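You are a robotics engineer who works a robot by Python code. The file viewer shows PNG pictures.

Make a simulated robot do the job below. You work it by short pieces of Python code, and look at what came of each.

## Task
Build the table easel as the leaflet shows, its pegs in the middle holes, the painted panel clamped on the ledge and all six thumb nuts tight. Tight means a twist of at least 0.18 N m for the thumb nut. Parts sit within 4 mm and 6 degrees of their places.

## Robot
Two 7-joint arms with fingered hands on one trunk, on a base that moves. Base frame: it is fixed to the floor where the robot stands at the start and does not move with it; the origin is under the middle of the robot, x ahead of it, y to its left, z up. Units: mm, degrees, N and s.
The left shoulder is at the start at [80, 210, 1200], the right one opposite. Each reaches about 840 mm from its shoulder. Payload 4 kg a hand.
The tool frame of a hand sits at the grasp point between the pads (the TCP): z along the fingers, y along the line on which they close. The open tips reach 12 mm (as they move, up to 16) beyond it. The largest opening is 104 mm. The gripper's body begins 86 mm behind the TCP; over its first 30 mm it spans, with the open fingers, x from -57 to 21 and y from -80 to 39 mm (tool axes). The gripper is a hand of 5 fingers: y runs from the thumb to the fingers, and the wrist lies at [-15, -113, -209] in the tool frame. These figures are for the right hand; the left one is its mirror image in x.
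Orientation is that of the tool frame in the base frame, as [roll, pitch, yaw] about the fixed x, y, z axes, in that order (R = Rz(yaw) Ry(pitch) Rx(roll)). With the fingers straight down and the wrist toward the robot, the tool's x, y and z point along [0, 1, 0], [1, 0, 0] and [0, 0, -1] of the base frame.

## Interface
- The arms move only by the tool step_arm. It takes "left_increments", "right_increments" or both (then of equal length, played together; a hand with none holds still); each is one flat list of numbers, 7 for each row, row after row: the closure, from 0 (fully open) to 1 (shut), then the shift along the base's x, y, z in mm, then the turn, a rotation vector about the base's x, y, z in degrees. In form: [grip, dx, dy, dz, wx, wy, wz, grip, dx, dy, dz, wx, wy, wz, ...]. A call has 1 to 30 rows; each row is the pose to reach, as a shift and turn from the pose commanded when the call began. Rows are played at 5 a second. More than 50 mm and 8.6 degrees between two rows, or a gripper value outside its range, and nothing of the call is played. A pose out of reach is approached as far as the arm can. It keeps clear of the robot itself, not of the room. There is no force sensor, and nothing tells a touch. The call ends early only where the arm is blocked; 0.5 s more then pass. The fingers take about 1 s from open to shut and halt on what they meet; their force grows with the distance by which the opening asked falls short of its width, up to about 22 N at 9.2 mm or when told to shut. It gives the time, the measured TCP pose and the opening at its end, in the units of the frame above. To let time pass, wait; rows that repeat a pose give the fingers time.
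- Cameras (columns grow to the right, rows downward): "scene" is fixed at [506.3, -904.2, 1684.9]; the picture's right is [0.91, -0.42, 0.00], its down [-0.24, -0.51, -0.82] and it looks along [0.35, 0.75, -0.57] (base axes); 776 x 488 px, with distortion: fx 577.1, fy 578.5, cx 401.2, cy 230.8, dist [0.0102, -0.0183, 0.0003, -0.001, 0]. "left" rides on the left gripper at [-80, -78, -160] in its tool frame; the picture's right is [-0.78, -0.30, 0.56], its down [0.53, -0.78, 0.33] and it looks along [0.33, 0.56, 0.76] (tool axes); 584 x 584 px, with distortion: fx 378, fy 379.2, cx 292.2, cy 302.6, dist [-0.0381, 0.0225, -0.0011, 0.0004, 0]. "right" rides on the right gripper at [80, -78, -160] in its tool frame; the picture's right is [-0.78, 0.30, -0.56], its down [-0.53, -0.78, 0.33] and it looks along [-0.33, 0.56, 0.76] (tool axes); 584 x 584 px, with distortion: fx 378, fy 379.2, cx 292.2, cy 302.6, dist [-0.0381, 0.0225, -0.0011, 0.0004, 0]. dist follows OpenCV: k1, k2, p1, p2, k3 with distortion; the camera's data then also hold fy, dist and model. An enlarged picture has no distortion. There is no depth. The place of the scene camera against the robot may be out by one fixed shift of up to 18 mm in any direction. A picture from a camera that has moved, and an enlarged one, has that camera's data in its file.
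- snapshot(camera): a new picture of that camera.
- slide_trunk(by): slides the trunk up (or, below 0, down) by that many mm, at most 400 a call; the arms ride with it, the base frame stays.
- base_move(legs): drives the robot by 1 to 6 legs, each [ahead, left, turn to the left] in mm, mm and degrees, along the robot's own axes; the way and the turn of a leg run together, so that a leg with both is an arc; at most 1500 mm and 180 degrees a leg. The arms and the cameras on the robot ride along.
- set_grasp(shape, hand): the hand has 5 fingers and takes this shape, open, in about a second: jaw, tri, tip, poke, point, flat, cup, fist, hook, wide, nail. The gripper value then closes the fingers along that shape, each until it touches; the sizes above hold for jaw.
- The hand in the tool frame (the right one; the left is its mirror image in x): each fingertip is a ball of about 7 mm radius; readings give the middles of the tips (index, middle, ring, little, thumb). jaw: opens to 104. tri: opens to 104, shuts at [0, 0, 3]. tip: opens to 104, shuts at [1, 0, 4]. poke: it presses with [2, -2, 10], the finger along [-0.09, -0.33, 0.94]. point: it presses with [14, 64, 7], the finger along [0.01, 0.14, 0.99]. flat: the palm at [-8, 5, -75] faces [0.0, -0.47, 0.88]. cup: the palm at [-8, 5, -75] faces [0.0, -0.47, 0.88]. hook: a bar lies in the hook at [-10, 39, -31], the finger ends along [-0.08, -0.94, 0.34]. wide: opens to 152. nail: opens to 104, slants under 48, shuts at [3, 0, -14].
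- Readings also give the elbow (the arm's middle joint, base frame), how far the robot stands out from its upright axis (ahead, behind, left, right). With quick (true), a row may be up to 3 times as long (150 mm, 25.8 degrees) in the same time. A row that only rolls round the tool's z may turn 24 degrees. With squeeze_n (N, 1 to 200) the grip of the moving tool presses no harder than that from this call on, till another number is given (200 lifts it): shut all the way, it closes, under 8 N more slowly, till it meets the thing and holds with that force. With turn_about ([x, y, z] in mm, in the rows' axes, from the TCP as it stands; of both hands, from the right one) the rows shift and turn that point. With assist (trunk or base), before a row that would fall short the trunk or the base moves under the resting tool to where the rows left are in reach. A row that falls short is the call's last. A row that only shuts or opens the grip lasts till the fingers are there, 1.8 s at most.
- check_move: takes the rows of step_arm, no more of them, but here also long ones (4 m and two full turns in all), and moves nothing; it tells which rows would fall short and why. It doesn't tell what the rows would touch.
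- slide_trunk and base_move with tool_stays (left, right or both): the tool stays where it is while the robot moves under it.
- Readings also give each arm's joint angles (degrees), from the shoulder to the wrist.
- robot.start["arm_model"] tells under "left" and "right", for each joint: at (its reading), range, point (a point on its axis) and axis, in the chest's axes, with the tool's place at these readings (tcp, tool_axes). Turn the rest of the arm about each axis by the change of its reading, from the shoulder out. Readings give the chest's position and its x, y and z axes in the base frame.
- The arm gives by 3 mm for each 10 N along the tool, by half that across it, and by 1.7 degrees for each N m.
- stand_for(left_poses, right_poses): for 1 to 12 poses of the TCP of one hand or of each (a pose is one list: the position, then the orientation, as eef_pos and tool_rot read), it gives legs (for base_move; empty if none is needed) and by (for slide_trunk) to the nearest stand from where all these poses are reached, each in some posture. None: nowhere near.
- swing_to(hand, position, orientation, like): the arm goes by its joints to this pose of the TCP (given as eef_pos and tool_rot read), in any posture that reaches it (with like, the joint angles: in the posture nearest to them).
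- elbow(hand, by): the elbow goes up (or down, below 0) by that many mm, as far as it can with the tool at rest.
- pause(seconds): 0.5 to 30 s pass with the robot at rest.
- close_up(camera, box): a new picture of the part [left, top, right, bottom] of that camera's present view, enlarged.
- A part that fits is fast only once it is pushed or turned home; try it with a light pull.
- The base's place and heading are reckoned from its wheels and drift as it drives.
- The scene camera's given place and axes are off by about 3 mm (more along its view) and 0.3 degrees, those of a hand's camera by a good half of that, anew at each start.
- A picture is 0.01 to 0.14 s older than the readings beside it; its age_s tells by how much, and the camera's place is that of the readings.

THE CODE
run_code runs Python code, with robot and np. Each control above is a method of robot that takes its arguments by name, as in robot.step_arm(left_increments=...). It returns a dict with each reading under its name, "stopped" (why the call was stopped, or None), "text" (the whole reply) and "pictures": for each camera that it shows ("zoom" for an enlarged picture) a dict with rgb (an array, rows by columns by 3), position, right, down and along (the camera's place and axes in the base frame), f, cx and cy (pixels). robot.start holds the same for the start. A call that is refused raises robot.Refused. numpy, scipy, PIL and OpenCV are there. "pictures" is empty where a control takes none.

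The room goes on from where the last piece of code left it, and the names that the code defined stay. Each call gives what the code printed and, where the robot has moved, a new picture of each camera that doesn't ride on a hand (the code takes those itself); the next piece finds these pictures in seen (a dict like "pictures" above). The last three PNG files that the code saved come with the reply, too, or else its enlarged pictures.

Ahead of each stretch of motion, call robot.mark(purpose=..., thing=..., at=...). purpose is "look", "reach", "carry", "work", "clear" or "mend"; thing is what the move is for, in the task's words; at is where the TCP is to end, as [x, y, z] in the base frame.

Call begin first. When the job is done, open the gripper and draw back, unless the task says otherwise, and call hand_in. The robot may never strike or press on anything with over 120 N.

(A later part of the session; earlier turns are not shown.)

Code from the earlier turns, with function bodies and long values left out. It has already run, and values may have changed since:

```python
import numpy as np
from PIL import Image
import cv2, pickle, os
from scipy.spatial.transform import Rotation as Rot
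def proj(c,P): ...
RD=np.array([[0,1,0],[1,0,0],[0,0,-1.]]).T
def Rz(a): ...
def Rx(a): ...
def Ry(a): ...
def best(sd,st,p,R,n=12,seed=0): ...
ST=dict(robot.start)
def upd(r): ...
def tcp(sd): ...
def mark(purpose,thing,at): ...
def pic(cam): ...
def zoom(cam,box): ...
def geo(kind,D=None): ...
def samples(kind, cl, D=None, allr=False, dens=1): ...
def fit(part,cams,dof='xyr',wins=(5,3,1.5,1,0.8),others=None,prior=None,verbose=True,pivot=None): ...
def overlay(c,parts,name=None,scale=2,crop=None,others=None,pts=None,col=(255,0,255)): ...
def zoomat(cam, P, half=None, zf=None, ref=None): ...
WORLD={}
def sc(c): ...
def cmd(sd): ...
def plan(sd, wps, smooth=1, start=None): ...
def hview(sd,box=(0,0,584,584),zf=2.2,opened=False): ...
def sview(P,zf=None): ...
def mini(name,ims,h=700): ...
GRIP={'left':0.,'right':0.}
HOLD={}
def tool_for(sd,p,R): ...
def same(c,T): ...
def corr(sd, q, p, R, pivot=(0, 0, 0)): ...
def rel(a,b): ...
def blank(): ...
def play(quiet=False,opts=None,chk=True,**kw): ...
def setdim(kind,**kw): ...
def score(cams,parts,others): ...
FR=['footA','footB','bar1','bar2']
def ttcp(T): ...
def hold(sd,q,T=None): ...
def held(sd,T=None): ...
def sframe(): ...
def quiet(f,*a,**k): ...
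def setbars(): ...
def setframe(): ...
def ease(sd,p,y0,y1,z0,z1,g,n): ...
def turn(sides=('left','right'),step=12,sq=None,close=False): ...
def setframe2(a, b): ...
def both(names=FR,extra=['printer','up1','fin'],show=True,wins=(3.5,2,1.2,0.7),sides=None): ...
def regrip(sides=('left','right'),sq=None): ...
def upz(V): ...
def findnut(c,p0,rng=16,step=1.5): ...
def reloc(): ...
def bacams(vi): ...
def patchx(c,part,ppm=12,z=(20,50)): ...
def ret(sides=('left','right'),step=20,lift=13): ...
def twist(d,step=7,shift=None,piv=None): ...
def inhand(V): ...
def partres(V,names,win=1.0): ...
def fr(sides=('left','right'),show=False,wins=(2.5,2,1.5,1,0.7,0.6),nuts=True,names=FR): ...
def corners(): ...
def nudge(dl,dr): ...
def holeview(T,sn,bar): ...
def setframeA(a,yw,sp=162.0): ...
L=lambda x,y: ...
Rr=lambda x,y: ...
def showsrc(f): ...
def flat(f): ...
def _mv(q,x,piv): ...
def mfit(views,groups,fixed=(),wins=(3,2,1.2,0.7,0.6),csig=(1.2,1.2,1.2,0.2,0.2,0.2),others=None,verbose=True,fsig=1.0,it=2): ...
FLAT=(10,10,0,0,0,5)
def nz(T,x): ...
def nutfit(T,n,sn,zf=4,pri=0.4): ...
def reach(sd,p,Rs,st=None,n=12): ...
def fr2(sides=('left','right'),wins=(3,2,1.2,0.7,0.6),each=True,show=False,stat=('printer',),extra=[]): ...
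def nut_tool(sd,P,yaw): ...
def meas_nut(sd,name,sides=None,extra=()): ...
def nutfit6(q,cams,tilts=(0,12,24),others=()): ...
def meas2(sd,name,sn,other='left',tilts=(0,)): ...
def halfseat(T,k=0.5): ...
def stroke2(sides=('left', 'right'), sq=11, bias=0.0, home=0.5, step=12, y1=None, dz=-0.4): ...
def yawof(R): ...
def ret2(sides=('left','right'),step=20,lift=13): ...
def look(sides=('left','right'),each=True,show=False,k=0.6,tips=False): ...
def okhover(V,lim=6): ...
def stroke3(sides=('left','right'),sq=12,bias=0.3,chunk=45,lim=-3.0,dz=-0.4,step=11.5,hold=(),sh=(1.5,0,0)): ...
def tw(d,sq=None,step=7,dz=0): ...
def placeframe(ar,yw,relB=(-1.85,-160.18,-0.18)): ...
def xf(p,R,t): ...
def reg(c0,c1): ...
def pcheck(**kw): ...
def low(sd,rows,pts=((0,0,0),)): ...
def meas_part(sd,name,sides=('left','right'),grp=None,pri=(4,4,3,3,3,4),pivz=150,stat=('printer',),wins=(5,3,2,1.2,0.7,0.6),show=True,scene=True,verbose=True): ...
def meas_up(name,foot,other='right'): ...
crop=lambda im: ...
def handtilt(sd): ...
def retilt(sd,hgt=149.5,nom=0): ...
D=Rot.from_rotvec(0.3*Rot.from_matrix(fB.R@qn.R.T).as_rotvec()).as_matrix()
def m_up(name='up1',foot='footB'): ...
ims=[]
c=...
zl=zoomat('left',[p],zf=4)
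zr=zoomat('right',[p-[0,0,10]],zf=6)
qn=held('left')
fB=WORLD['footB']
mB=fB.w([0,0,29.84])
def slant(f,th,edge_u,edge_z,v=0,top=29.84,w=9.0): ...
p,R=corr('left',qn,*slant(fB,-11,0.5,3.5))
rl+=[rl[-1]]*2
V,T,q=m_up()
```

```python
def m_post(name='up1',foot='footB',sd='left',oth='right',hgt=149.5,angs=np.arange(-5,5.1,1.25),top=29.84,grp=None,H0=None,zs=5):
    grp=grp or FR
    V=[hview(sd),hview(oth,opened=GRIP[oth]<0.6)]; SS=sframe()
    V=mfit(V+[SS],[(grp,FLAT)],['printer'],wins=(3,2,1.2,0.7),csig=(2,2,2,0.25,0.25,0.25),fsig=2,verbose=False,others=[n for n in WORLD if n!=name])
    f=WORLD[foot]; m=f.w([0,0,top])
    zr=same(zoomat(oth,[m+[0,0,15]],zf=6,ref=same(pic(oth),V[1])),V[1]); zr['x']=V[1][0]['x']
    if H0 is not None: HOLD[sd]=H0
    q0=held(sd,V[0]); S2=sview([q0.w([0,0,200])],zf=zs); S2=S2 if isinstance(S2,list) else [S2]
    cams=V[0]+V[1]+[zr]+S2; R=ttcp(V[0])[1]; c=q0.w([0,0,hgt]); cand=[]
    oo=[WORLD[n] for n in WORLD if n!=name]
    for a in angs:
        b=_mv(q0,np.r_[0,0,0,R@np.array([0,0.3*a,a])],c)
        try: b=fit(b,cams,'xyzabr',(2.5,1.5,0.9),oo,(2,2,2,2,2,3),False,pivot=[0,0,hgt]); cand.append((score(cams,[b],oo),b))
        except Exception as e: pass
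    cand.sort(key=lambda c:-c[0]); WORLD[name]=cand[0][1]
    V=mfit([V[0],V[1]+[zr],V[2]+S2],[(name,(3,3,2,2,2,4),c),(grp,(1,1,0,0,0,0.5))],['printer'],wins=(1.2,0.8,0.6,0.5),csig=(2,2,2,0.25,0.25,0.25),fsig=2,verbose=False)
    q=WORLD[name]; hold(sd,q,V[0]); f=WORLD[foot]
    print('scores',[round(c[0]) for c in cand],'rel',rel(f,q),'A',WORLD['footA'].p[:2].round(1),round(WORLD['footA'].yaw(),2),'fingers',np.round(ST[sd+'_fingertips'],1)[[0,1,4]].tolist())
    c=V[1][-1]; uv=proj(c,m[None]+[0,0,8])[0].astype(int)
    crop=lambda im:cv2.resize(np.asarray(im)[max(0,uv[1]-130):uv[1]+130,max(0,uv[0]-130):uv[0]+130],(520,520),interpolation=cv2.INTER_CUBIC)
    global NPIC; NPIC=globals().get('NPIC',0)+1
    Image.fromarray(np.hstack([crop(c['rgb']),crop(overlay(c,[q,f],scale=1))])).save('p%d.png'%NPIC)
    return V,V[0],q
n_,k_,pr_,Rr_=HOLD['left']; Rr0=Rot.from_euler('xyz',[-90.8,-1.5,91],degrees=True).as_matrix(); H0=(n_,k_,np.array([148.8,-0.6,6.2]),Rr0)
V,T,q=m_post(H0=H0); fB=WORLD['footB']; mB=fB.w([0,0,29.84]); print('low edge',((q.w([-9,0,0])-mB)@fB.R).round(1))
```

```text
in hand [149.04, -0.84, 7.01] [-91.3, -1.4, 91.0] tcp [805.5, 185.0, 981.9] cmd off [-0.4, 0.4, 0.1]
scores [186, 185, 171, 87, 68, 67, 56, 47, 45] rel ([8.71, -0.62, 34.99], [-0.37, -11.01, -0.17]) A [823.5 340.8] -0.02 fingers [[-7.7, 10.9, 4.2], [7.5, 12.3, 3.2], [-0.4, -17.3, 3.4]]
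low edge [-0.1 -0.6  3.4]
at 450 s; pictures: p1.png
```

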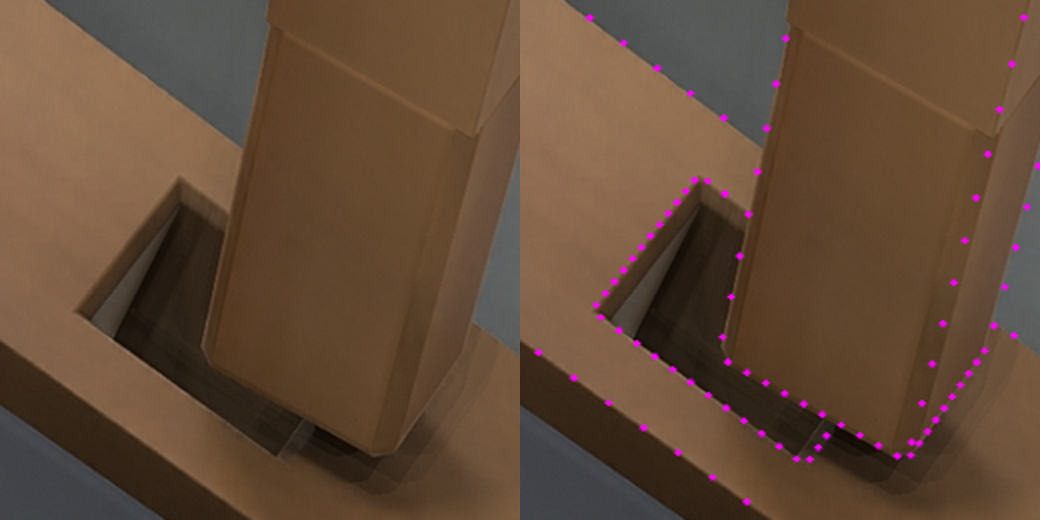

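```python
halfseat(T,0.6); qn=held('left'); H0=HOLD['left']
rl=[(*tool_for('left',*slant(fB,th,eu,ez)),1.0) for th,eu,ez in((-11,-1,1.5),(-11,-2.5,-1.2),(-10.5,-6,-2.0),(-10,-9.5,-2.3),(-9,-11.5,-2.5),(-9,-11.5,-2.5))]
mark('carry','upright',rl[-1][0])
play(left=rl)
V,T,q=m_post(H0=H0,angs=np.arange(-3.75,3.8,1.25)); print('low edge',((q.w([-9,0,0])-mB)@fB.R).round(1))
```

```text
left at [799.5, 183.2, 977.1] off [0.2, -1.4, 0.6] [0.44, -0.06, 0.19] open 12.0 q [88, 6, -47, 92, 98, -93, -1] t 450.9
  in hand [147.85, 0.97, 4.57] [-90.0, 0.7, 91.9] tcp [799.3, 185.1, 979.2] cmd off [0.0, 0.5, 2.7]
scores [167, 166, 136, 84, 81, 61, 41] rel ([-1.11, 4.39, 32.91], [1.43, -9.9, 2.34]) A [823.5 340.8] -0.03 fingers [[-7.7, 10.9, 4.2], [8.9, 12.3, 2.9], [-1.2, -17.1, 2.8]]
low edge [-10.    4.    1.5]
at 451 s; pictures: scene, p2.png
```

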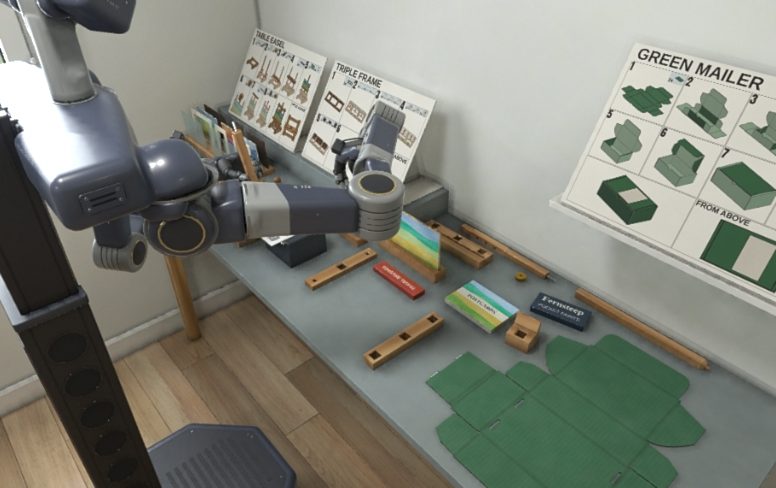

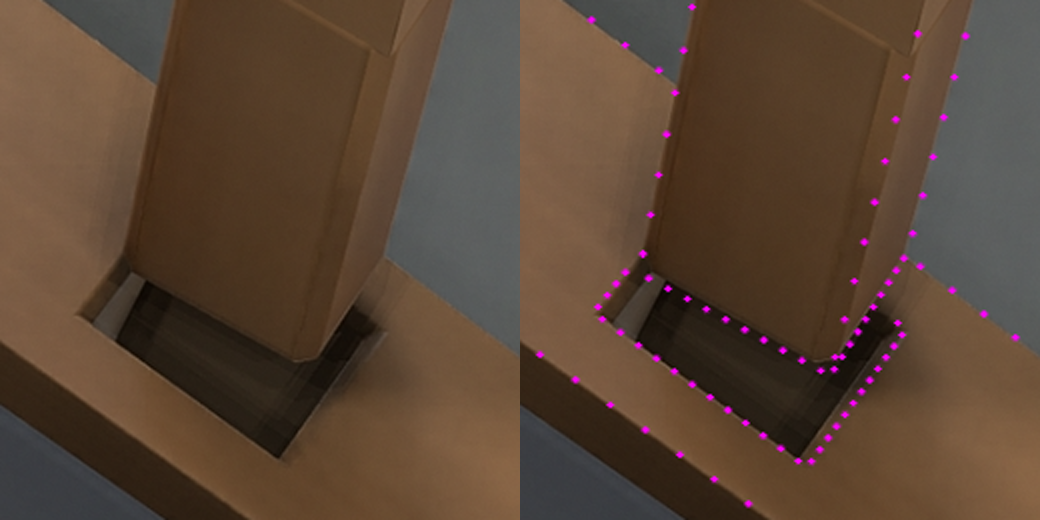

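```python
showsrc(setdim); Hc=HOLD['left']
for L in(278.45,279.2,280.0,280.8):
    setdim('up',L=L); n_,k_,pr_,Rr_=Hc
    quiet(m_post,H0=(n_,k_,pr_-Rr_@[0,0,L-278.45],Rr_),angs=[0,0.6]) ; q=WORLD['up1']
    cs=[((q.w([sx*9,sy*9,0])-mB)@fB.R).round(1).tolist() for sx,sy in((-1,1),(-1,-1))]
    print(L,rel(WORLD['footB'],q),cs)
```

```text
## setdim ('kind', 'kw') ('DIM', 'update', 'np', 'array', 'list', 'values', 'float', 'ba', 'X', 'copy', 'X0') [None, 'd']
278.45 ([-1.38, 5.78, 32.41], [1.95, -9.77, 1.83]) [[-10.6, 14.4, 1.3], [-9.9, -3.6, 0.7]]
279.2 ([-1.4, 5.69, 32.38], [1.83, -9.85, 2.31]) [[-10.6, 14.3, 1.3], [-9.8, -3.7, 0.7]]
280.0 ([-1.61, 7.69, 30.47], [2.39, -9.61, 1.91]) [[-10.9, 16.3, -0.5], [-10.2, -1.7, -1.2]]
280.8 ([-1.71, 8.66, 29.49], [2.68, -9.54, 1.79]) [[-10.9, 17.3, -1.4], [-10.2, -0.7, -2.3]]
at 451 s; pictures: p4.png, p5.png, p6.png
```

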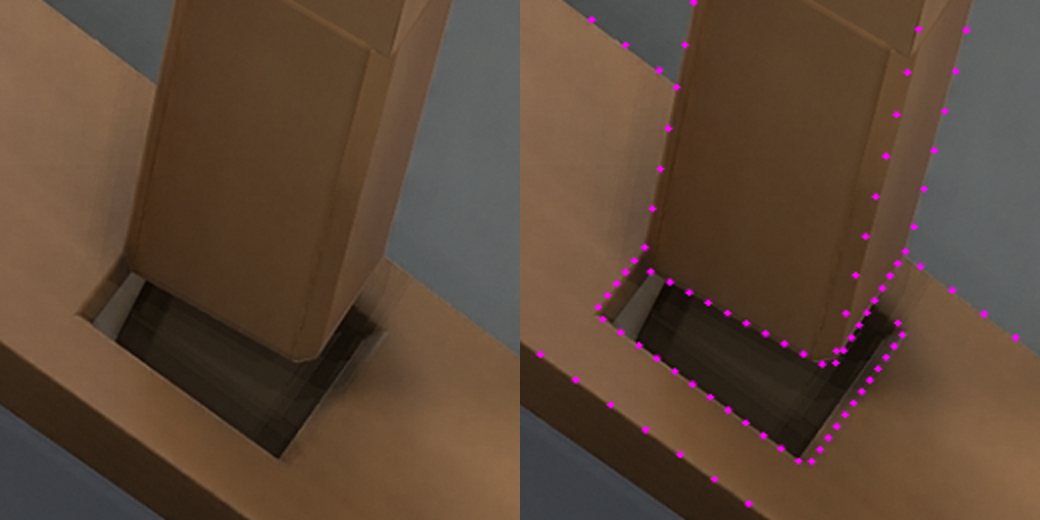

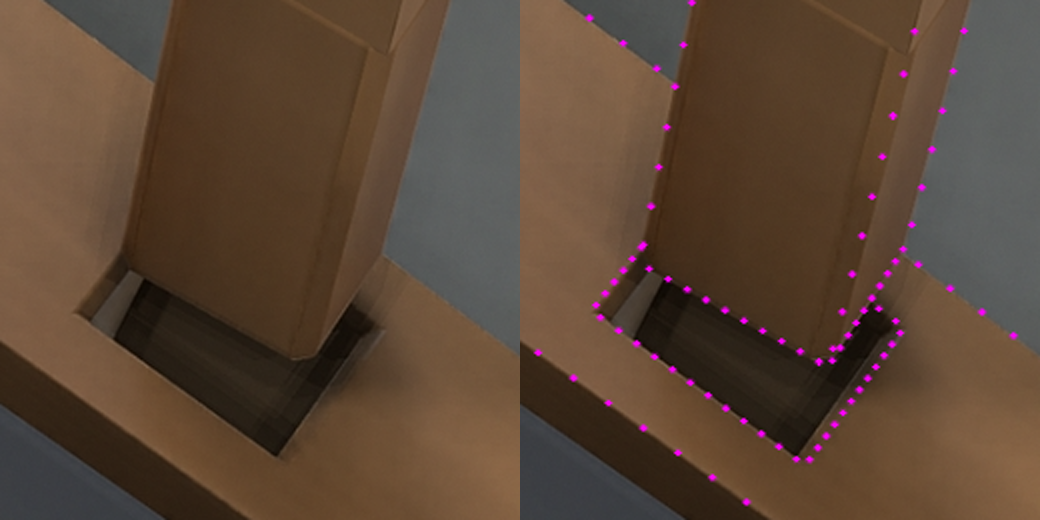

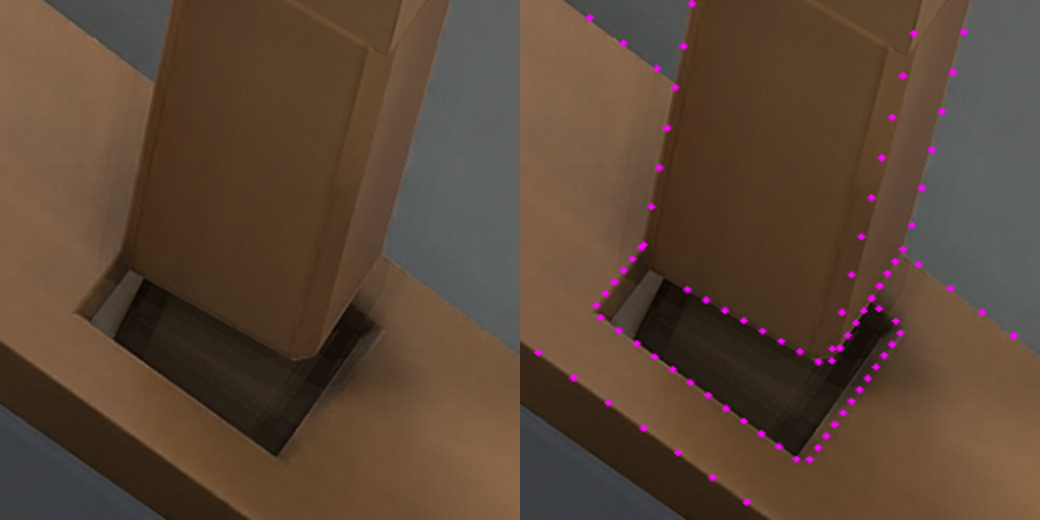

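```python
setdim('up',L=279.5); n_,k_,pr_,Rr_=Hc
V,T,q=m_post(H0=(n_,k_,pr_-Rr_@[0,0,1.05],Rr_),angs=[0,0.6])
n_,k_,pr_,Rr_=H0; Hfree=(n_,k_,pr_-Rr_@[0,0,1.05],Rr_)
# free equilibrium: between the last free pose and the loaded one
n_,k_,p2,R2=HOLD['left']; HOLD['left']=(n_,k_,(Hfree[2]+p2)/2,Rot.from_matrix([Hfree[3],R2]).mean().as_matrix()); H1=HOLD['left']
def slant2(f,tv,tu,cu_,cv_,cz,top=29.84,w=9.0,sg=(-1,-1)):
    """post leaning toward sg (top toward -u, -v), low corner at (cu_,cv_) from its seated place, cz over the rim"""
    R=f.R@Ry(sg[0]*tv)@Rx(-sg[1]*tu); e=f.w([sg[0]*(w-cu_),sg[1]*(w-cv_),top+cz]); return e-R@[sg[0]*w,sg[1]*w,0],R
def lowcorner(q,f,top=29.84,w=9.0,sg=(-1,-1)):
    c=(q.w([sg[0]*w,sg[1]*w,0])-f.w([0,0,top]))@f.R; return np.array([w-sg[0]*c[0],w-sg[1]*c[1],c[2]]).round(1)
p0,R0=cmd('left'); p,R=tool_for('left',*slant2(fB,10,7,5.5,5,2.5))
rl=[(p0+[0,0,4],R0,1.0)]; rl+=plan('left',[(p+[0,0,1.5],R,1.0,30,9),(p,R,1.0,10,9)],start=rl[-1]); rl+=[rl[-1]]*2
play(left=rl)
V,T,q=m_post(H0=H1,angs=np.arange(-3.75,3.8,1.25)); print('corner',lowcorner(q,WORLD['footB']))
```

```text
in hand [148.77, 0.09, 0.79] [-89.0, 0.2, 91.7] tcp [799.9, 184.6, 978.2] cmd off [0.5, 0.0, 1.6]
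scores [181, 180] rel ([-1.57, 7.29, 30.89], [2.31, -9.62, 1.82]) A [823.4 340.7] 0.0 fingers [[-7.7, 10.9, 4.2], [8.9, 12.3, 2.9], [-1.2, -17.1, 2.8]]
left at [804.8, 169.1, 981.3] off [-0.3, -1.9, -0.8] [0.39, 0.19, 0.14] open 11.9 q [87, 6, -48, 97, 94, -91, 0] t 452.8
  in hand [149.88, -3.14, 3.62] [-89.3, 3.7, 90.0] tcp [804.3, 170.7, 982.8] cmd off [-0.7, -0.3, 0.8]
scores [228, 219, 110, 84, 66, 53, 49] rel ([1.76, 5.82, 35.0], [7.52, -9.16, 4.1]) A [823.3 340.9] 0.01 fingers [[-7.7, 10.9, 4.2], [9.4, 10.5, 2.9], [0.1, -16.4, 3.4]]
corner [2.7 5.3 2.6]
at 453 s; pictures: scene, p7.png, p8.png
```

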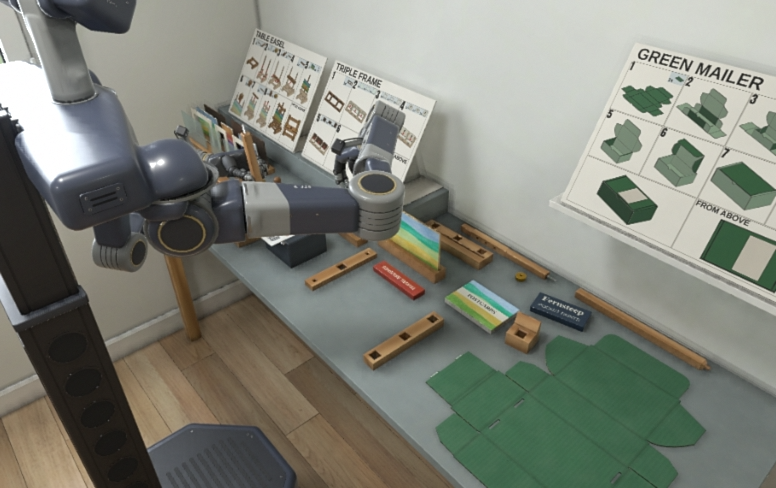

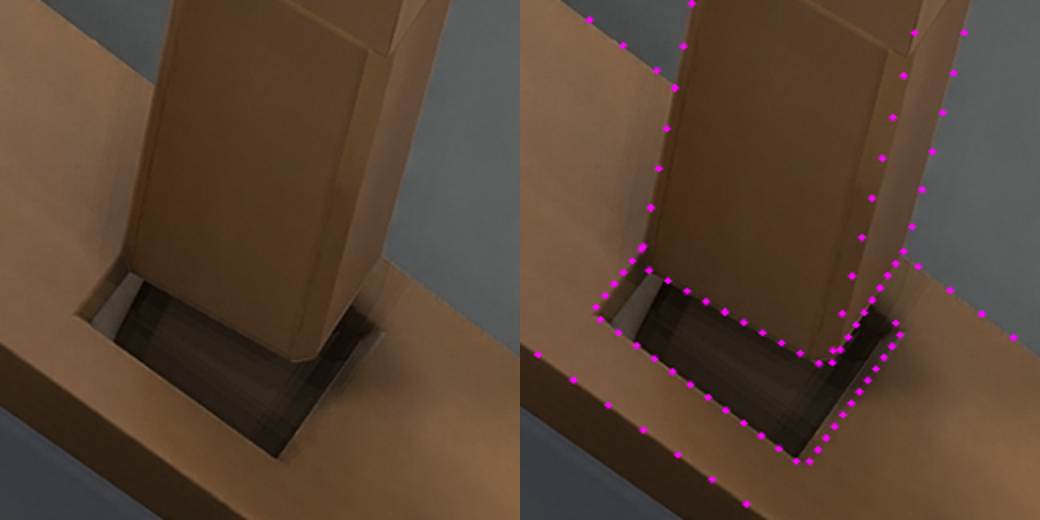

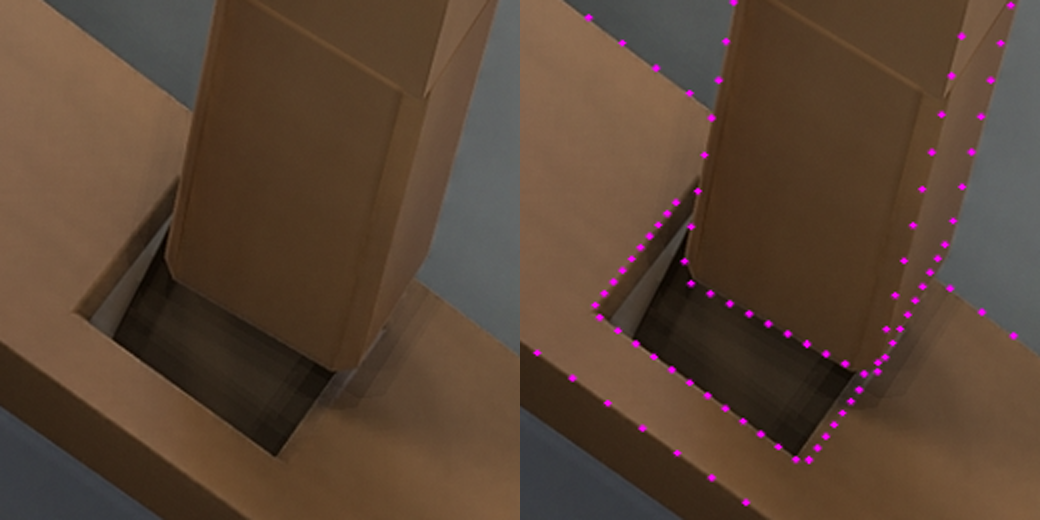

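```python
halfseat(T,0.6); H1=HOLD['left']; fB=WORLD['footB']
rl=[(*tool_for('left',*slant2(fB,*a)),1.0) for a in((10,7,5,4.5,1.2),(10,7,4.5,3.5,-1.2),(10,7,2,1.5,-1.9),(9.5,6.5,-0.5,-0.5,-2.3),(9,6,-2,-1.5,-2.5),(9,6,-2,-1.5,-2.5))]
play(left=rl)
V,T,q=m_post(H0=H1,angs=np.arange(-2.5,3.8,1.25)); print('corner',lowcorner(q,WORLD['footB']))
```

```text
left at [801.1, 166.8, 975.6] off [1.6, -2.0, -2.3] [-0.07, 0.34, 0.17] open 12.0 q [85, 9, -48, 93, 97, -92, -1] t 454.4
  in hand [150.16, -0.95, 2.02] [-89.2, -0.3, 91.3] tcp [801.5, 168.7, 977.5] cmd off [1.9, -0.0, -0.4]
scores [170, 168, 143, 90, 71, 62] rel ([1.08, -0.4, 29.31], [6.55, -9.53, -3.87]) A [823.2 340.8] 0.02 fingers [[-7.7, 10.9, 4.2], [9.3, 12.0, 3.7], [1.7, -17.2, 3.4]]
corner [ 0.8  0.3 -3. ]
at 454 s; pictures: scene, p9.png
```

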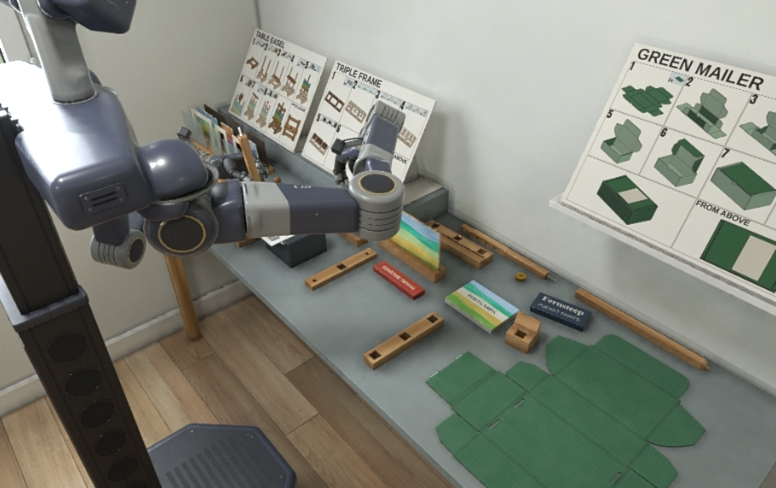

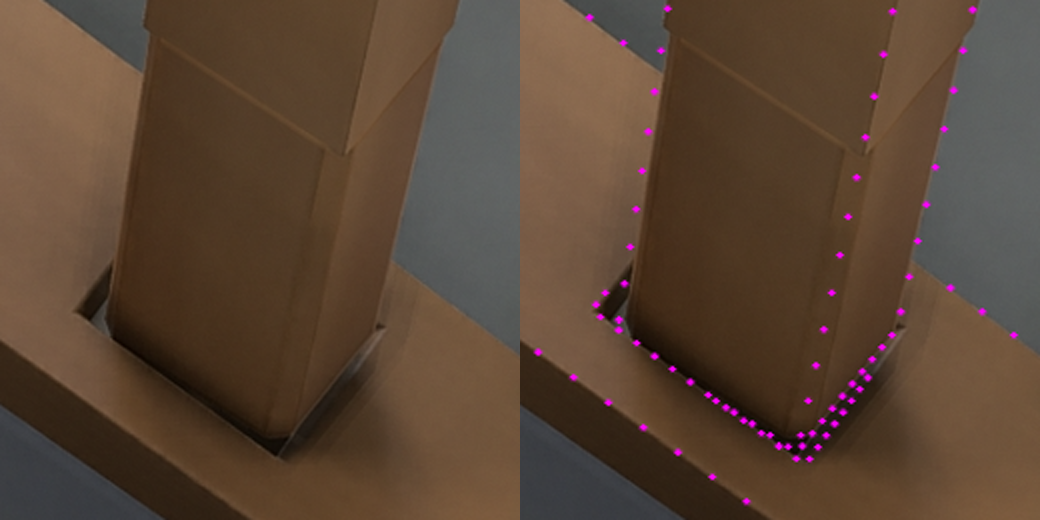

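```python
halfseat(T,0.5); fB=WORLD['footB']
n_,k_,p2,R2=HOLD['left']; HOLD['left']=(n_,k_,(H1[2]+p2)/2,Rot.from_matrix([H1[3],R2]).mean().as_matrix()); H2=HOLD['left']
rl=[(*tool_for('left',*slant2(fB,*a)),1.0) for a in((7.5,5,-1.5,-1,-2.7),(5.5,3.6,-1.5,-1,-2.9),(3.5,2.3,-1.3,-0.8,-3.1),(1.8,1.2,-1,-0.6,-3.5),(0.6,0.4,-0.7,-0.4,-4.3),(0,0,-0.3,-0.2,-5.5),(0,0,0,0,-7),(0,0,0,0,-7))]
play(left=rl)
V,T,q=m_post(H0=H2,angs=np.arange(-2.5,2.6,1.25)); print('corner',lowcorner(q,WORLD['footB']))
```

```text
left at [825.8, 184.8, 970.9] off [0.1, -0.5, -1.8] [0.15, 0.16, 0.08] open 12.0 q [81, 13, -48, 87, 100, -88, 7] t 456.2
  in hand [150.17, -2.11, 0.06] [-89.1, 5.1, 90.8] tcp [827.0, 185.0, 970.9] cmd off [1.3, -0.3, -1.8]
scores [180, 157, 150, 121, 79] rel ([0.78, 1.88, 20.87], [-0.05, 0.08, 3.56]) A [823.3 340.8] 0.02 fingers [[-7.7, 10.9, 4.2], [9.3, 12.0, 3.7], [0.0, -15.0, 2.3]]
corner [ 1.4  1.3 -9. ]
at 456 s; pictures: scene, p10.png
```

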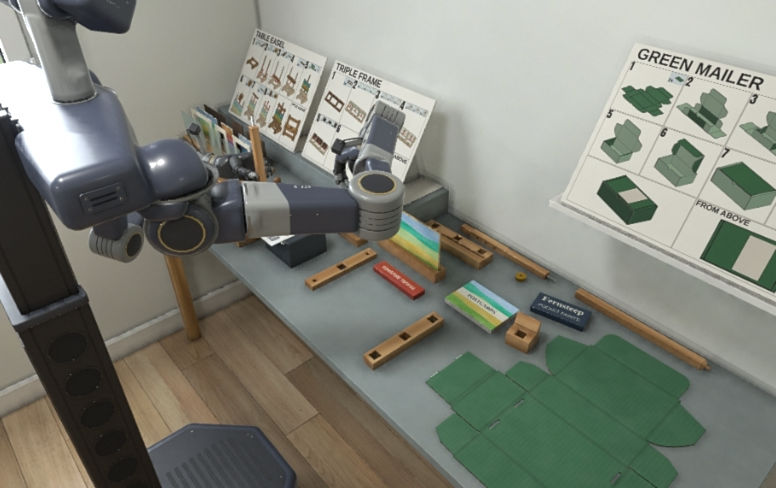

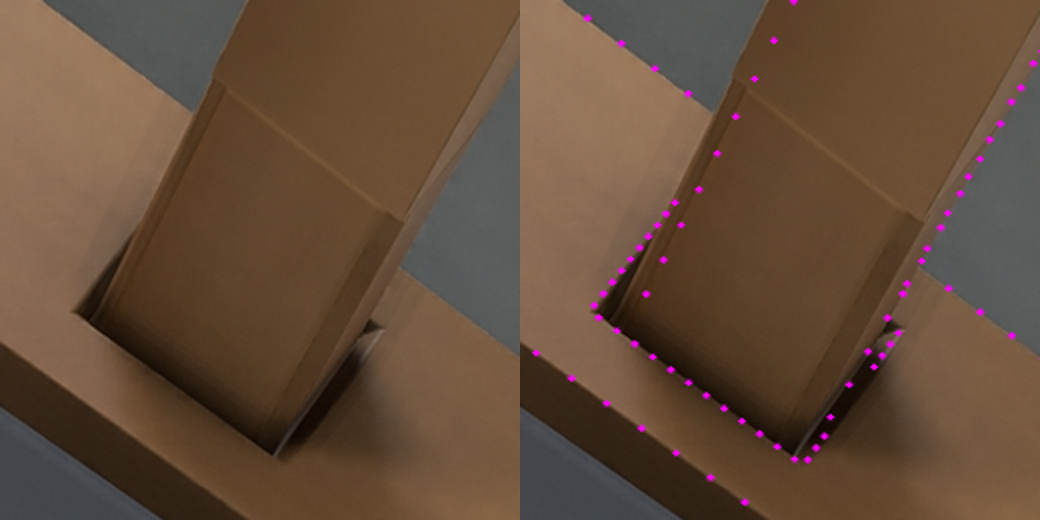

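```python
p0,R0=cmd('left'); sh=np.array([-1.2,-0.3,0]); mark('work','upright',p0-[0,0,20])
play(quiet=True,left=[(p0+sh-[0,0,d],R0,1.0) for d in(4,9,14,17)])
play(opts=dict(squeeze_n=200),left=[(p0+sh-[0,0,d],R0,1.0) for d in(18,19,22,25,28,30.5,30.5)])
H3=(H2[0],H2[1],np.array([146,-4.5,1.5]),Rot.from_euler('xyz',[-89.4,-0.5,89.6],degrees=True).as_matrix())
V,T,q=m_post(H0=H3,angs=np.arange(-1,1.1,0.5))
```

```text
left at [824.8, 183.6, 943.9] off [0.3, -1.4, 1.7] [-0.12, -0.11, 0.19] open 9.1 q [81, 12, -47, 83, 99, -89, 2] t 458.9
  in hand [147.17, -0.2, 3.62] [-89.3, 5.2, 90.9] tcp [823.1, 184.7, 945.6] cmd off [-1.4, -0.2, 3.3]
scores [217, 209, 100, 97, 83] rel ([-0.28, -1.51, -1.47], [-0.13, -0.34, 3.76]) A [823.4 340.7] -0.04 fingers [[-10.5, 11.6, 4.3], [4.8, 11.8, 4.5], [-3.3, -14.7, 3.3]]
at 459 s; pictures: scene, p11.png
```

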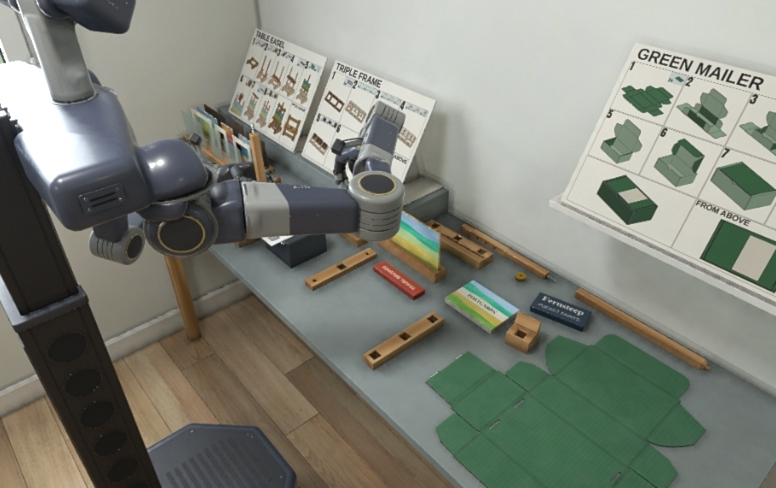

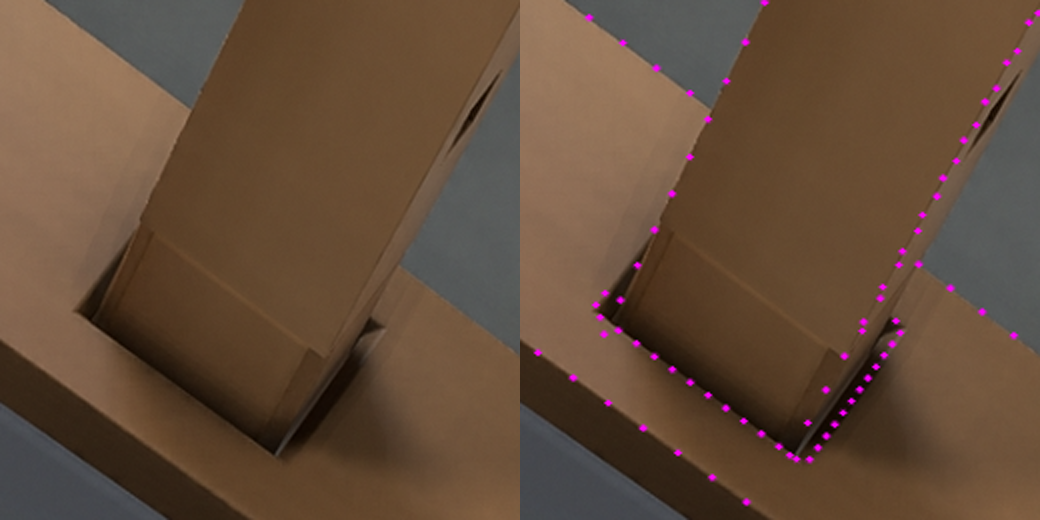

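```python
cP=V[1][-1]
p0,R0=cmd('left')
play(left=[(p0+[0.5,0,d],R0,1.0) for d in(4,8,11,11)])
box=None
def zr_(P,zf=6,sd='right'): return zoomat(sd,[P],zf=zf)
c1=same(zoomat('right',[mB+[0,0,15]],zf=6,ref=same(pic('right'),V[1])),V[1]); uv=proj(cP,mB[None]+[0,0,8])[0].astype(int)
crop=lambda im:cv2.resize(np.asarray(im)[max(0,uv[1]-130):uv[1]+130,max(0,uv[0]-130):uv[0]+130],(520,520),interpolation=cv2.INTER_CUBIC)
Image.fromarray(np.hstack([crop(cP['rgb']),crop(c1['rgb'])])).save('c.png'); print(np.round(ST['left_fingertips'],1)[[0,1,4]].tolist())
```

```text
left at [825.2, 182.8, 951.8] off [0.2, -2.1, -1.4] [0.11, 0.0, 0.19] open 8.4 q [81, 12, -47, 84, 99, -89, 4] t 460.1
[[-10.5, 11.6, 4.3], [4.6, 11.2, 2.8], [0.1, -15.9, 2.3]]
at 460 s; pictures: scene, c.png
```

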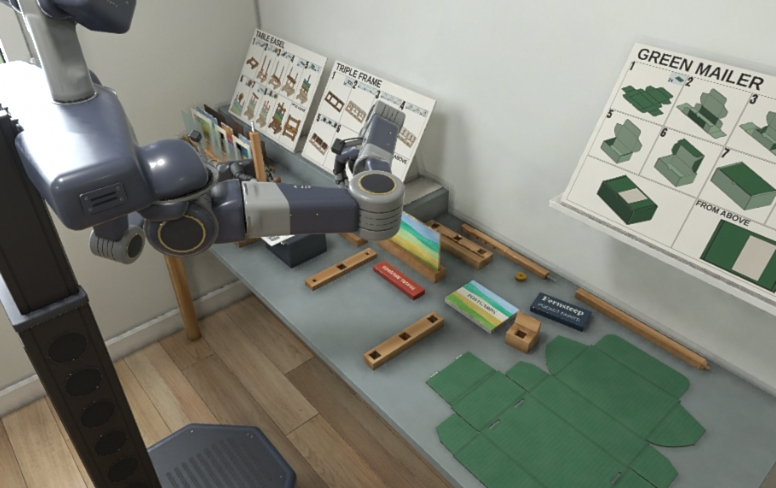

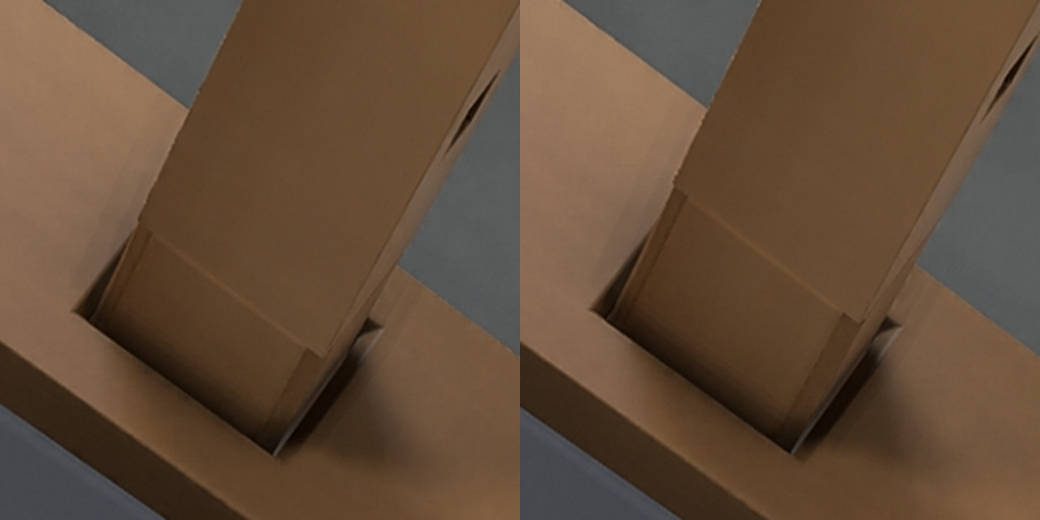

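```python
g=geo('up'); print({k:v for k,v in g.items()})
print(geo('mast')); print(geo('rail')); print(geo('peg')); print(geo('panel')); print(geo('ledge'))
cl=pic('left'); q=WORLD['up1']
z1=zoomat('left',[q.w([0,0,283])],zf=4,ref=cl); z2=zoomat('right',[q.w([0,0,95])],zf=4); S2=sview([q.w([0,0,270])],zf=6); S2=S2 if isinstance(S2,list) else [S2]
mini('a.png',[z1['rgb'],z2['rgb'],S2[0]['rgb'][:,150:640]],584)
```

```text
{'box': [(array([-8.81, -8.81,  0.  ]), array([  8.81,   8.81, 279.5 ]))], 'cyl': [(array([  0. ,   0. , 281.5]), array([0., 0., 1.]), np.float64(2.928641599201745), np.float64(25.00000008398409), (1,))], 'circ': [], 'rect': [(array([-8.81,  0.  , 61.15]), array([-1.,  0.,  0.]), array([0.  , 3.33, 0.  ]), array([0.  , 0.  , 3.33]), True), (array([-8.81,  0.  , 91.32]), array([-1.,  0.,  0.]), array([0.  , 3.33, 0.  ]), array([0.  , 0.  , 3.33]), True), (array([ -8.81,   0.  , 121.5 ]), array([-1.,  0.,  0.]), array([0.  , 3.33, 0.  ]), array([0.  , 0.  , 3.33]), True)], 'seg': [], 'occ': []}
{'box': [(array([-8.93, -8.93,  0.  ]), array([  8.93,   8.93, 294.  ]))], 'cyl': [(array([  0. ,   0. , 299.9]), array([0., 0., 1.]), np.float64(3.841407223119716), np.float64(9.899019186551353), (1,))], 'circ': [], 'rect': [], 'seg': [], 'occ': []}
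{'box': [(array([-16.1, -98.3,   0. ]), array([16.1 , 98.3 , 19.83]))], 'cyl': [], 'circ': [], 'rect': [(array([  0.  , -80.25,  19.83]), array([0., 0., 1.]), array([10.49,  0.  ,  0.  ]), array([ 0.  , 10.49,  0.  ]), False), (array([ 0.  ,  0.  , 19.83]), array([0., 0., 1.]), array([10.36,  0.  ,  0.  ]), array([ 0.  , 10.36,  0.  ]), False), (array([ 0.  , 80.25, 19.83]), array([0., 0., 1.]), array([10.49,  0.  ,  0.  ]), array([ 0.  , 10.49,  0.  ]), False)], 'seg': [], 'occ': []}
{'box': [], 'cyl': [(array([0., 0., 0.]), array([0., 0., 1.]), np.float64(7.340249929753382), np.float64(20.75806861573816), (0, 1)), (array([  0.,   0., -11.]), array([0., 0., 1.]), np.float64(3.0), np.float64(11.0), (0,))], 'circ': [], 'rect': [], 'seg': [], 'occ': []}
{'box': [(array([ -2.77, -99.39,   0.  ]), array([  2.77,  99.39, 122.49]))], 'cyl': [], 'circ': [], 'rect': [], 'seg': [], 'occ': []}
{'box': [(array([ -37.51, -106.24,    0.  ]), array([ 16.69, 106.24,  23.8 ]))], 'cyl': [], 'circ': [], 'rect': [(array([  0.  , -80.19,  23.8 ]), array([0., 0., 1.]), array([10.5,  0. ,  0. ]), array([ 0. , 10.5,  0. ]), False), (array([ 0. ,  0. , 23.8]), array([0., 0., 1.]), array([10.48,  0.  ,  0.  ]), array([ 0.  , 10.48,  0.  ]), False), (array([ 0.  , 80.19, 23.8 ]), array([0., 0., 1.]), array([10.5,  0. ,  0. ]), array([ 0. , 10.5,  0. ]), False), (array([-14.44,   0.  ,  23.8 ]), array([0., 0., 1.]), array([2.68, 0.  , 0.  ]), array([  0.  , 102.31,   0.  ]), True)], 'seg': [], 'occ': []}
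at 460 s; pictures: a.png
```

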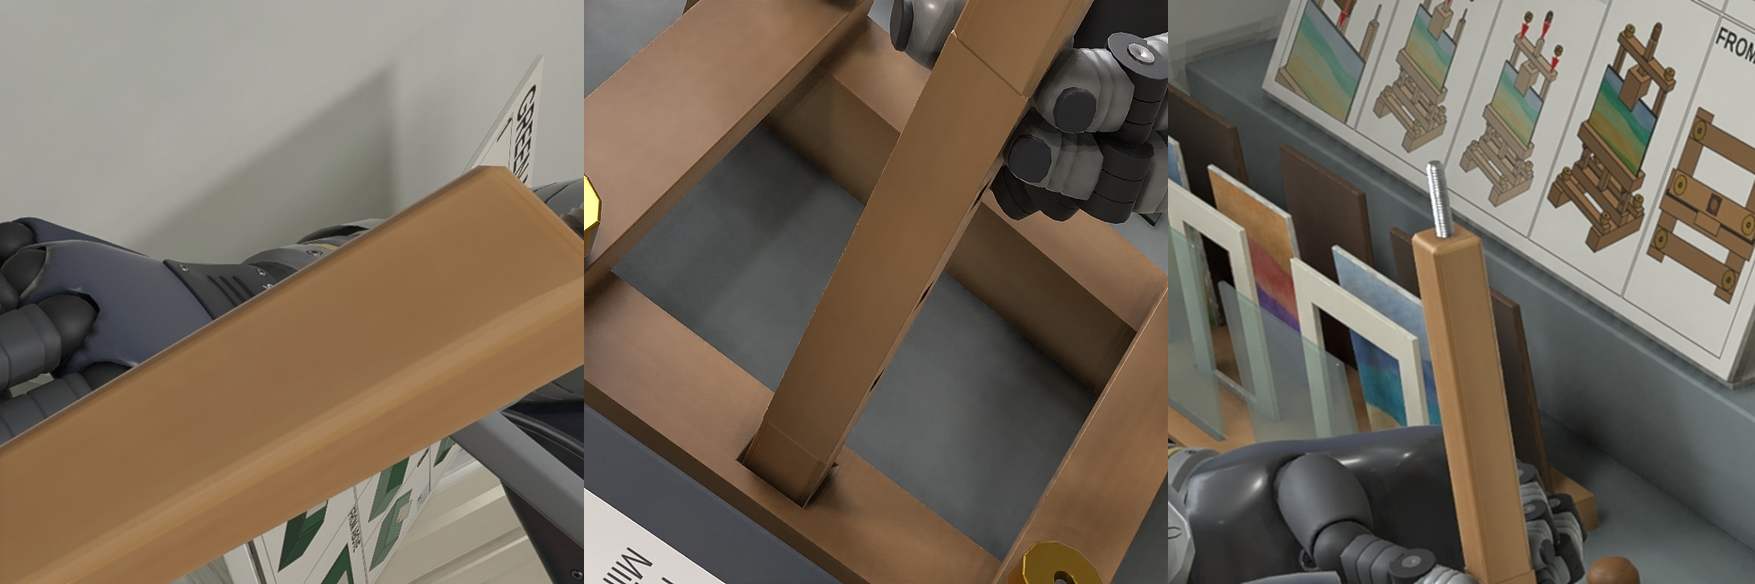

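```python
if '_samples0' not in globals(): _samples0=samples
UP=dict(W=18.0,c=1.6,z1=38.5,z2=146.0,L=279.5,T=28.0,r=2.95,h=91.3,dh=30.1,M=6.7)
def _prism(poly,z0,z1,cl,n,inner,ends=(True,True),bev=0.0):
    out=[]; m=len(poly); E=[poly[(k+1)%m]-poly[k] for k in range(m)]; N=[np.array([e[1],-e[0]]) for e in E]
    fv=[(cl[:2]-poly[k])@N[k]>0 for k in range(m)]
    for k in range(m):
        a,b=fv[k-1],fv[k]
        if a!=b or (a and b and inner): out.append((np.r_[poly[k],z0],np.r_[poly[k],z1],n))
        if np.linalg.norm(E[k])>6:
            if ends[0] and (fv[k] or cl[2]<z0): out.append((np.r_[poly[k],z0],np.r_[poly[(k+1)%m],z0],5))
            if ends[1] and (fv[k]!=(cl[2]>z1) if bev else (fv[k] or cl[2]>z1)):
                nn=N[k]/np.linalg.norm(N[k])*bev*0.3; out.append((np.r_[poly[k]-nn,z1-bev*0.3],np.r_[poly[(k+1)%m]-nn,z1-bev*0.3],5))
    return out
def _oct(w,c): h=w/2; return np.array([[h,-h+c],[h,h-c],[h-c,h],[-h+c,h],[-h,h-c],[-h,-h+c],[-h+c,-h],[h-c,-h]])
def _sq(w): h=w/2; return np.array([[h,-h],[h,h],[-h,h],[-h,-h]])
def _cyl(r,z0,z1,cl,n=8):
    d=np.linalg.norm(cl[:2]); v=cl[:2]/d; e=np.array([-v[1],v[0]]); ca=r/d; sa=np.sqrt(1-ca*ca)
    return [(np.r_[r*(ca*v+s*sa*e),z0],np.r_[r*(ca*v+s*sa*e),z1],n) for s in(-1,1)]
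def _pack(segs):
    P=[];T=[]
    for a,b,n in segs:
        t=0.06+0.88*(np.arange(n)+0.5)/n; P.append(a+t[:,None]*(b-a)); T.append(np.tile((b-a)/np.linalg.norm(b-a),(n,1)))
    P=np.concatenate(P); return P,np.concatenate(T),np.ones(len(P),bool),np.zeros(len(P),bool)
def up_segs(cl,d=None):
    d=d or UP; s=_prism(_oct(d['W'],d['c']),0,d['z1'],cl,8,False,(True,False))+_prism(_sq(d['W']),d['z1'],d['z2'],cl,26,True,(True,True))+_prism(_oct(d['W'],d['c']),d['z2'],d['L'],cl,30,False,(False,True),bev=1.0)
    s+=_cyl(d['r'],d['L']+3,d['L']+d['T']-2,cl)
    for sg in(-1,1):
        if sg*cl[0]>d['W']/2+0.25*np.linalg.norm(cl[1:]-[0,d['h']]):
            for k in(-1,0,1):
                c=np.array([sg*d['W']/2,0,d['h']+k*d['dh']]); m=d['M']/2; cs=[c+[0,a*m,b*m] for a,b in((1,1),(-1,1),(-1,-1),(1,-1))]
                s+=[(cs[j],cs[(j+1)%4],3) for j in range(4)]
    return s
CUSTOM={'up':up_segs}
def samples(kind,cl,D=None,allr=False,dens=1):
    if kind in CUSTOM:
        segs=CUSTOM[kind](np.asarray(cl,float)); return _pack([(a,b,n*dens) for a,b,n in segs])
    return _samples0(kind,cl,D,allr,dens)
setdim('up',W=17.0)   # only the occlusion box
H3=(H2[0],H2[1],np.array([142,-4.5,1.5]),Rot.from_euler('xyz',[-89.4,0,89.6],degrees=True).as_matrix())
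V,T,q=m_post(H0=H3,angs=np.arange(-1,1.1,0.5))
z2=same(zoomat('right',[q.w([0,0,95])],zf=4),V[1]); z1=same(zoomat('left',[q.w([0,0,250])],zf=2.5),V[0])
mini('a.png',[overlay(z1,[q],scale=1.3),overlay(z2,[q],scale=1.3),overlay(S2[0],[q],scale=1.6)[:,300:950]],760)
```

```text
in hand [140.84, -0.21, 3.65] [-89.6, 0.9, 91.2] tcp [824.6, 185.1, 953.6] cmd off [-0.4, 0.2, 0.3]
scores [364, 356, 354, 351, 337] rel ([0.21, -0.63, 12.84], [-0.23, -0.31, -0.74]) A [823.1 340.8] 0.03 fingers [[-10.5, 11.6, 4.3], [4.6, 11.2, 2.8], [0.1, -15.9, 2.3]]
at 460 s; pictures: p12.png
```

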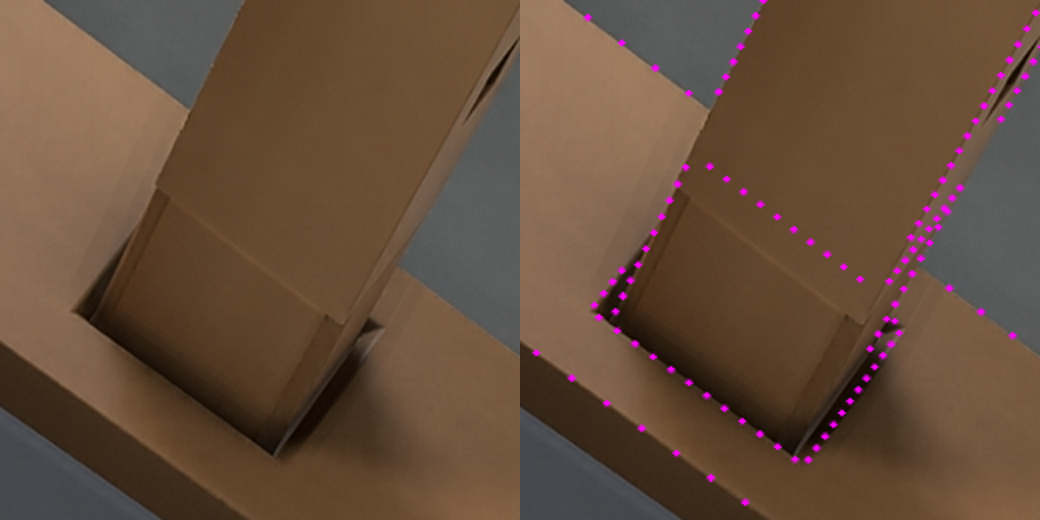

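```python
Ri=Rx(-90)@RD; lean=Ry(-14)@RD
def HS(sd,down,yaw=0):  # handshake pose: fingers ahead and 'down' degrees below level
    Rb=np.array([[0,0,1],[0,-1,0],[1,0,0]]).T*1.0 if sd=='right' else np.array([[0,0,-1],[0,1,0],[1,0,0]]).T*1.0
    return Rz(yaw)@Ry(down)@Rb
print(np.linalg.det(HS('right',0)),np.linalg.det(HS('left',0)))
tasks=[('insA','left',[826,343,909],Ri),('insAhi','left',[826,343,990],Ri),('rail+','right',[817,-373,812],Rz(90)@RD),('rail-','right',[817,-373,812],Rz(-90)@RD),('railtop','right',[825,261,1130],RD),('railbot','right',[825,261,843],RD),
 ('pegB','right',[800,181,895],HS('right',30)),('pegA_r','right',[800,341,895],HS('right',30)),('pegA_l','left',[800,341,895],HS('left',30)),('ledge','right',[1141,-203,815],RD),('panel','right',[1019,-170,918],RD),('top+','right',[864,-89,811],Rz(90)@RD),('nut6','right',[1078,-112,812],RD)]
for st in([393,-32,0,1200],[440,0,0,1200],[450,40,0,1150],[420,80,0,1150],[460,80,0,1200]):
    print(st,[(nm,(lambda b:'-' if not b else round(float(b[0][0])))(best(sd,np.array(st,float),np.array(p,float),R,8))) for nm,sd,p,R in tasks])
for st in([480,-330,0,1200],[500,-260,0,1200],[520,-200,0,1200],[500,-200,0,1100],[540,-150,0,1150],[500,-150,-15,1200],[520,-100,-20,1200]):
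    b=best('left',np.array(st,float),np.array([1215,-268,816.]),lean,10); print(st,[(round(x[0]),x[1].round().tolist()) for x in b[:2]])
blank()
```

```text
1.0 1.0
[393, -32, 0, 1200] [('insA', 11), ('insAhi', 14), ('rail+', 19), ('rail-', 44), ('railtop', 22), ('railbot', 30), ('pegB', 7), ('pegA_r', '-'), ('pegA_l', 26), ('ledge', 17), ('panel', 51), ('top+', 22), ('nut6', 43)]
[440, 0, 0, 1200] [('insA', 19), ('insAhi', 21), ('rail+', 20), ('rail-', 43), ('railtop', 16), ('railbot', 18), ('pegB', 12), ('pegA_r', '-'), ('pegA_l', 21), ('ledge', 43), ('panel', 46), ('top+', 16), ('nut6', 62)]
[450, 40, 0, 1150] [('insA', 20), ('insAhi', 24), ('rail+', 17), ('rail-', 38), ('railtop', 14), ('railbot', 13), ('pegB', 6), ('pegA_r', '-'), ('pegA_l', 11), ('ledge', 51), ('panel', 34), ('top+', 9), ('nut6', 57)]
[420, 80, 0, 1150] [('insA', 26), ('insAhi', 24), ('rail+', 21), ('rail-', 47), ('railtop', 14), ('railbot', 16), ('pegB', 9), ('pegA_r', '-'), ('pegA_l', 15), ('ledge', 37), ('panel', 33), ('top+', 11), ('nut6', 58)]
[460, 80, 0, 1200] [('insA', 17), ('insAhi', 19), ('rail+', 23), ('rail-', 44), ('railtop', 10), ('railbot', 11), ('pegB', 5), ('pegA_r', '-'), ('pegA_l', 21), ('ledge', 48), ('panel', 34), ('top+', 20), ('nut6', 61)]
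[480, -330, 0, 1200] [(36, [-7.0, 50.0, -22.0, 38.0, -9.0, -40.0, 34.0]), (36, [-34.0, 73.0, 111.0, 38.0, -79.0, -14.0, -20.0])]
[500, -260, 0, 1200] [(34, [-38.0, 56.0, 53.0, 36.0, -57.0, -31.0, 19.0]), (34, [-15.0, 51.0, -26.0, 36.0, -14.0, -43.0, 46.0])]
[520, -200, 0, 1200] [(30, [-44.0, 58.0, 55.0, 32.0, -71.0, -32.0, 34.0]), (30, [-22.0, 54.0, -29.0, 32.0, -17.0, -46.0, 56.0])]
[500, -200, 0, 1100] [(36, [-43.0, 66.0, 50.0, 38.0, -62.0, -43.0, 23.0]), (36, [-21.0, 61.0, -25.0, 38.0, -11.0, -56.0, 45.0])]
[540, -150, 0, 1150] [(33, [-49.0, 61.0, 47.0, 35.0, -68.0, -42.0, 37.0]), (33, [-27.0, 58.0, -29.0, 35.0, -16.0, -55.0, 56.0])]
[500, -150, -15, 1200] [(37, [-40.0, 68.0, 95.0, 39.0, -107.0, -22.0, 34.0]), (34, [-27.0, 50.0, 24.0, 39.0, 130.0, 43.0, -138.0])]
[520, -100, -20, 1200] [(39, [-30.0, 49.0, 28.0, 41.0, 124.0, 46.0, -133.0]), (36, [-28.0, 48.0, 22.0, 41.0, 128.0, 47.0, -131.0])]
at 460 s; pictures: z.png
```

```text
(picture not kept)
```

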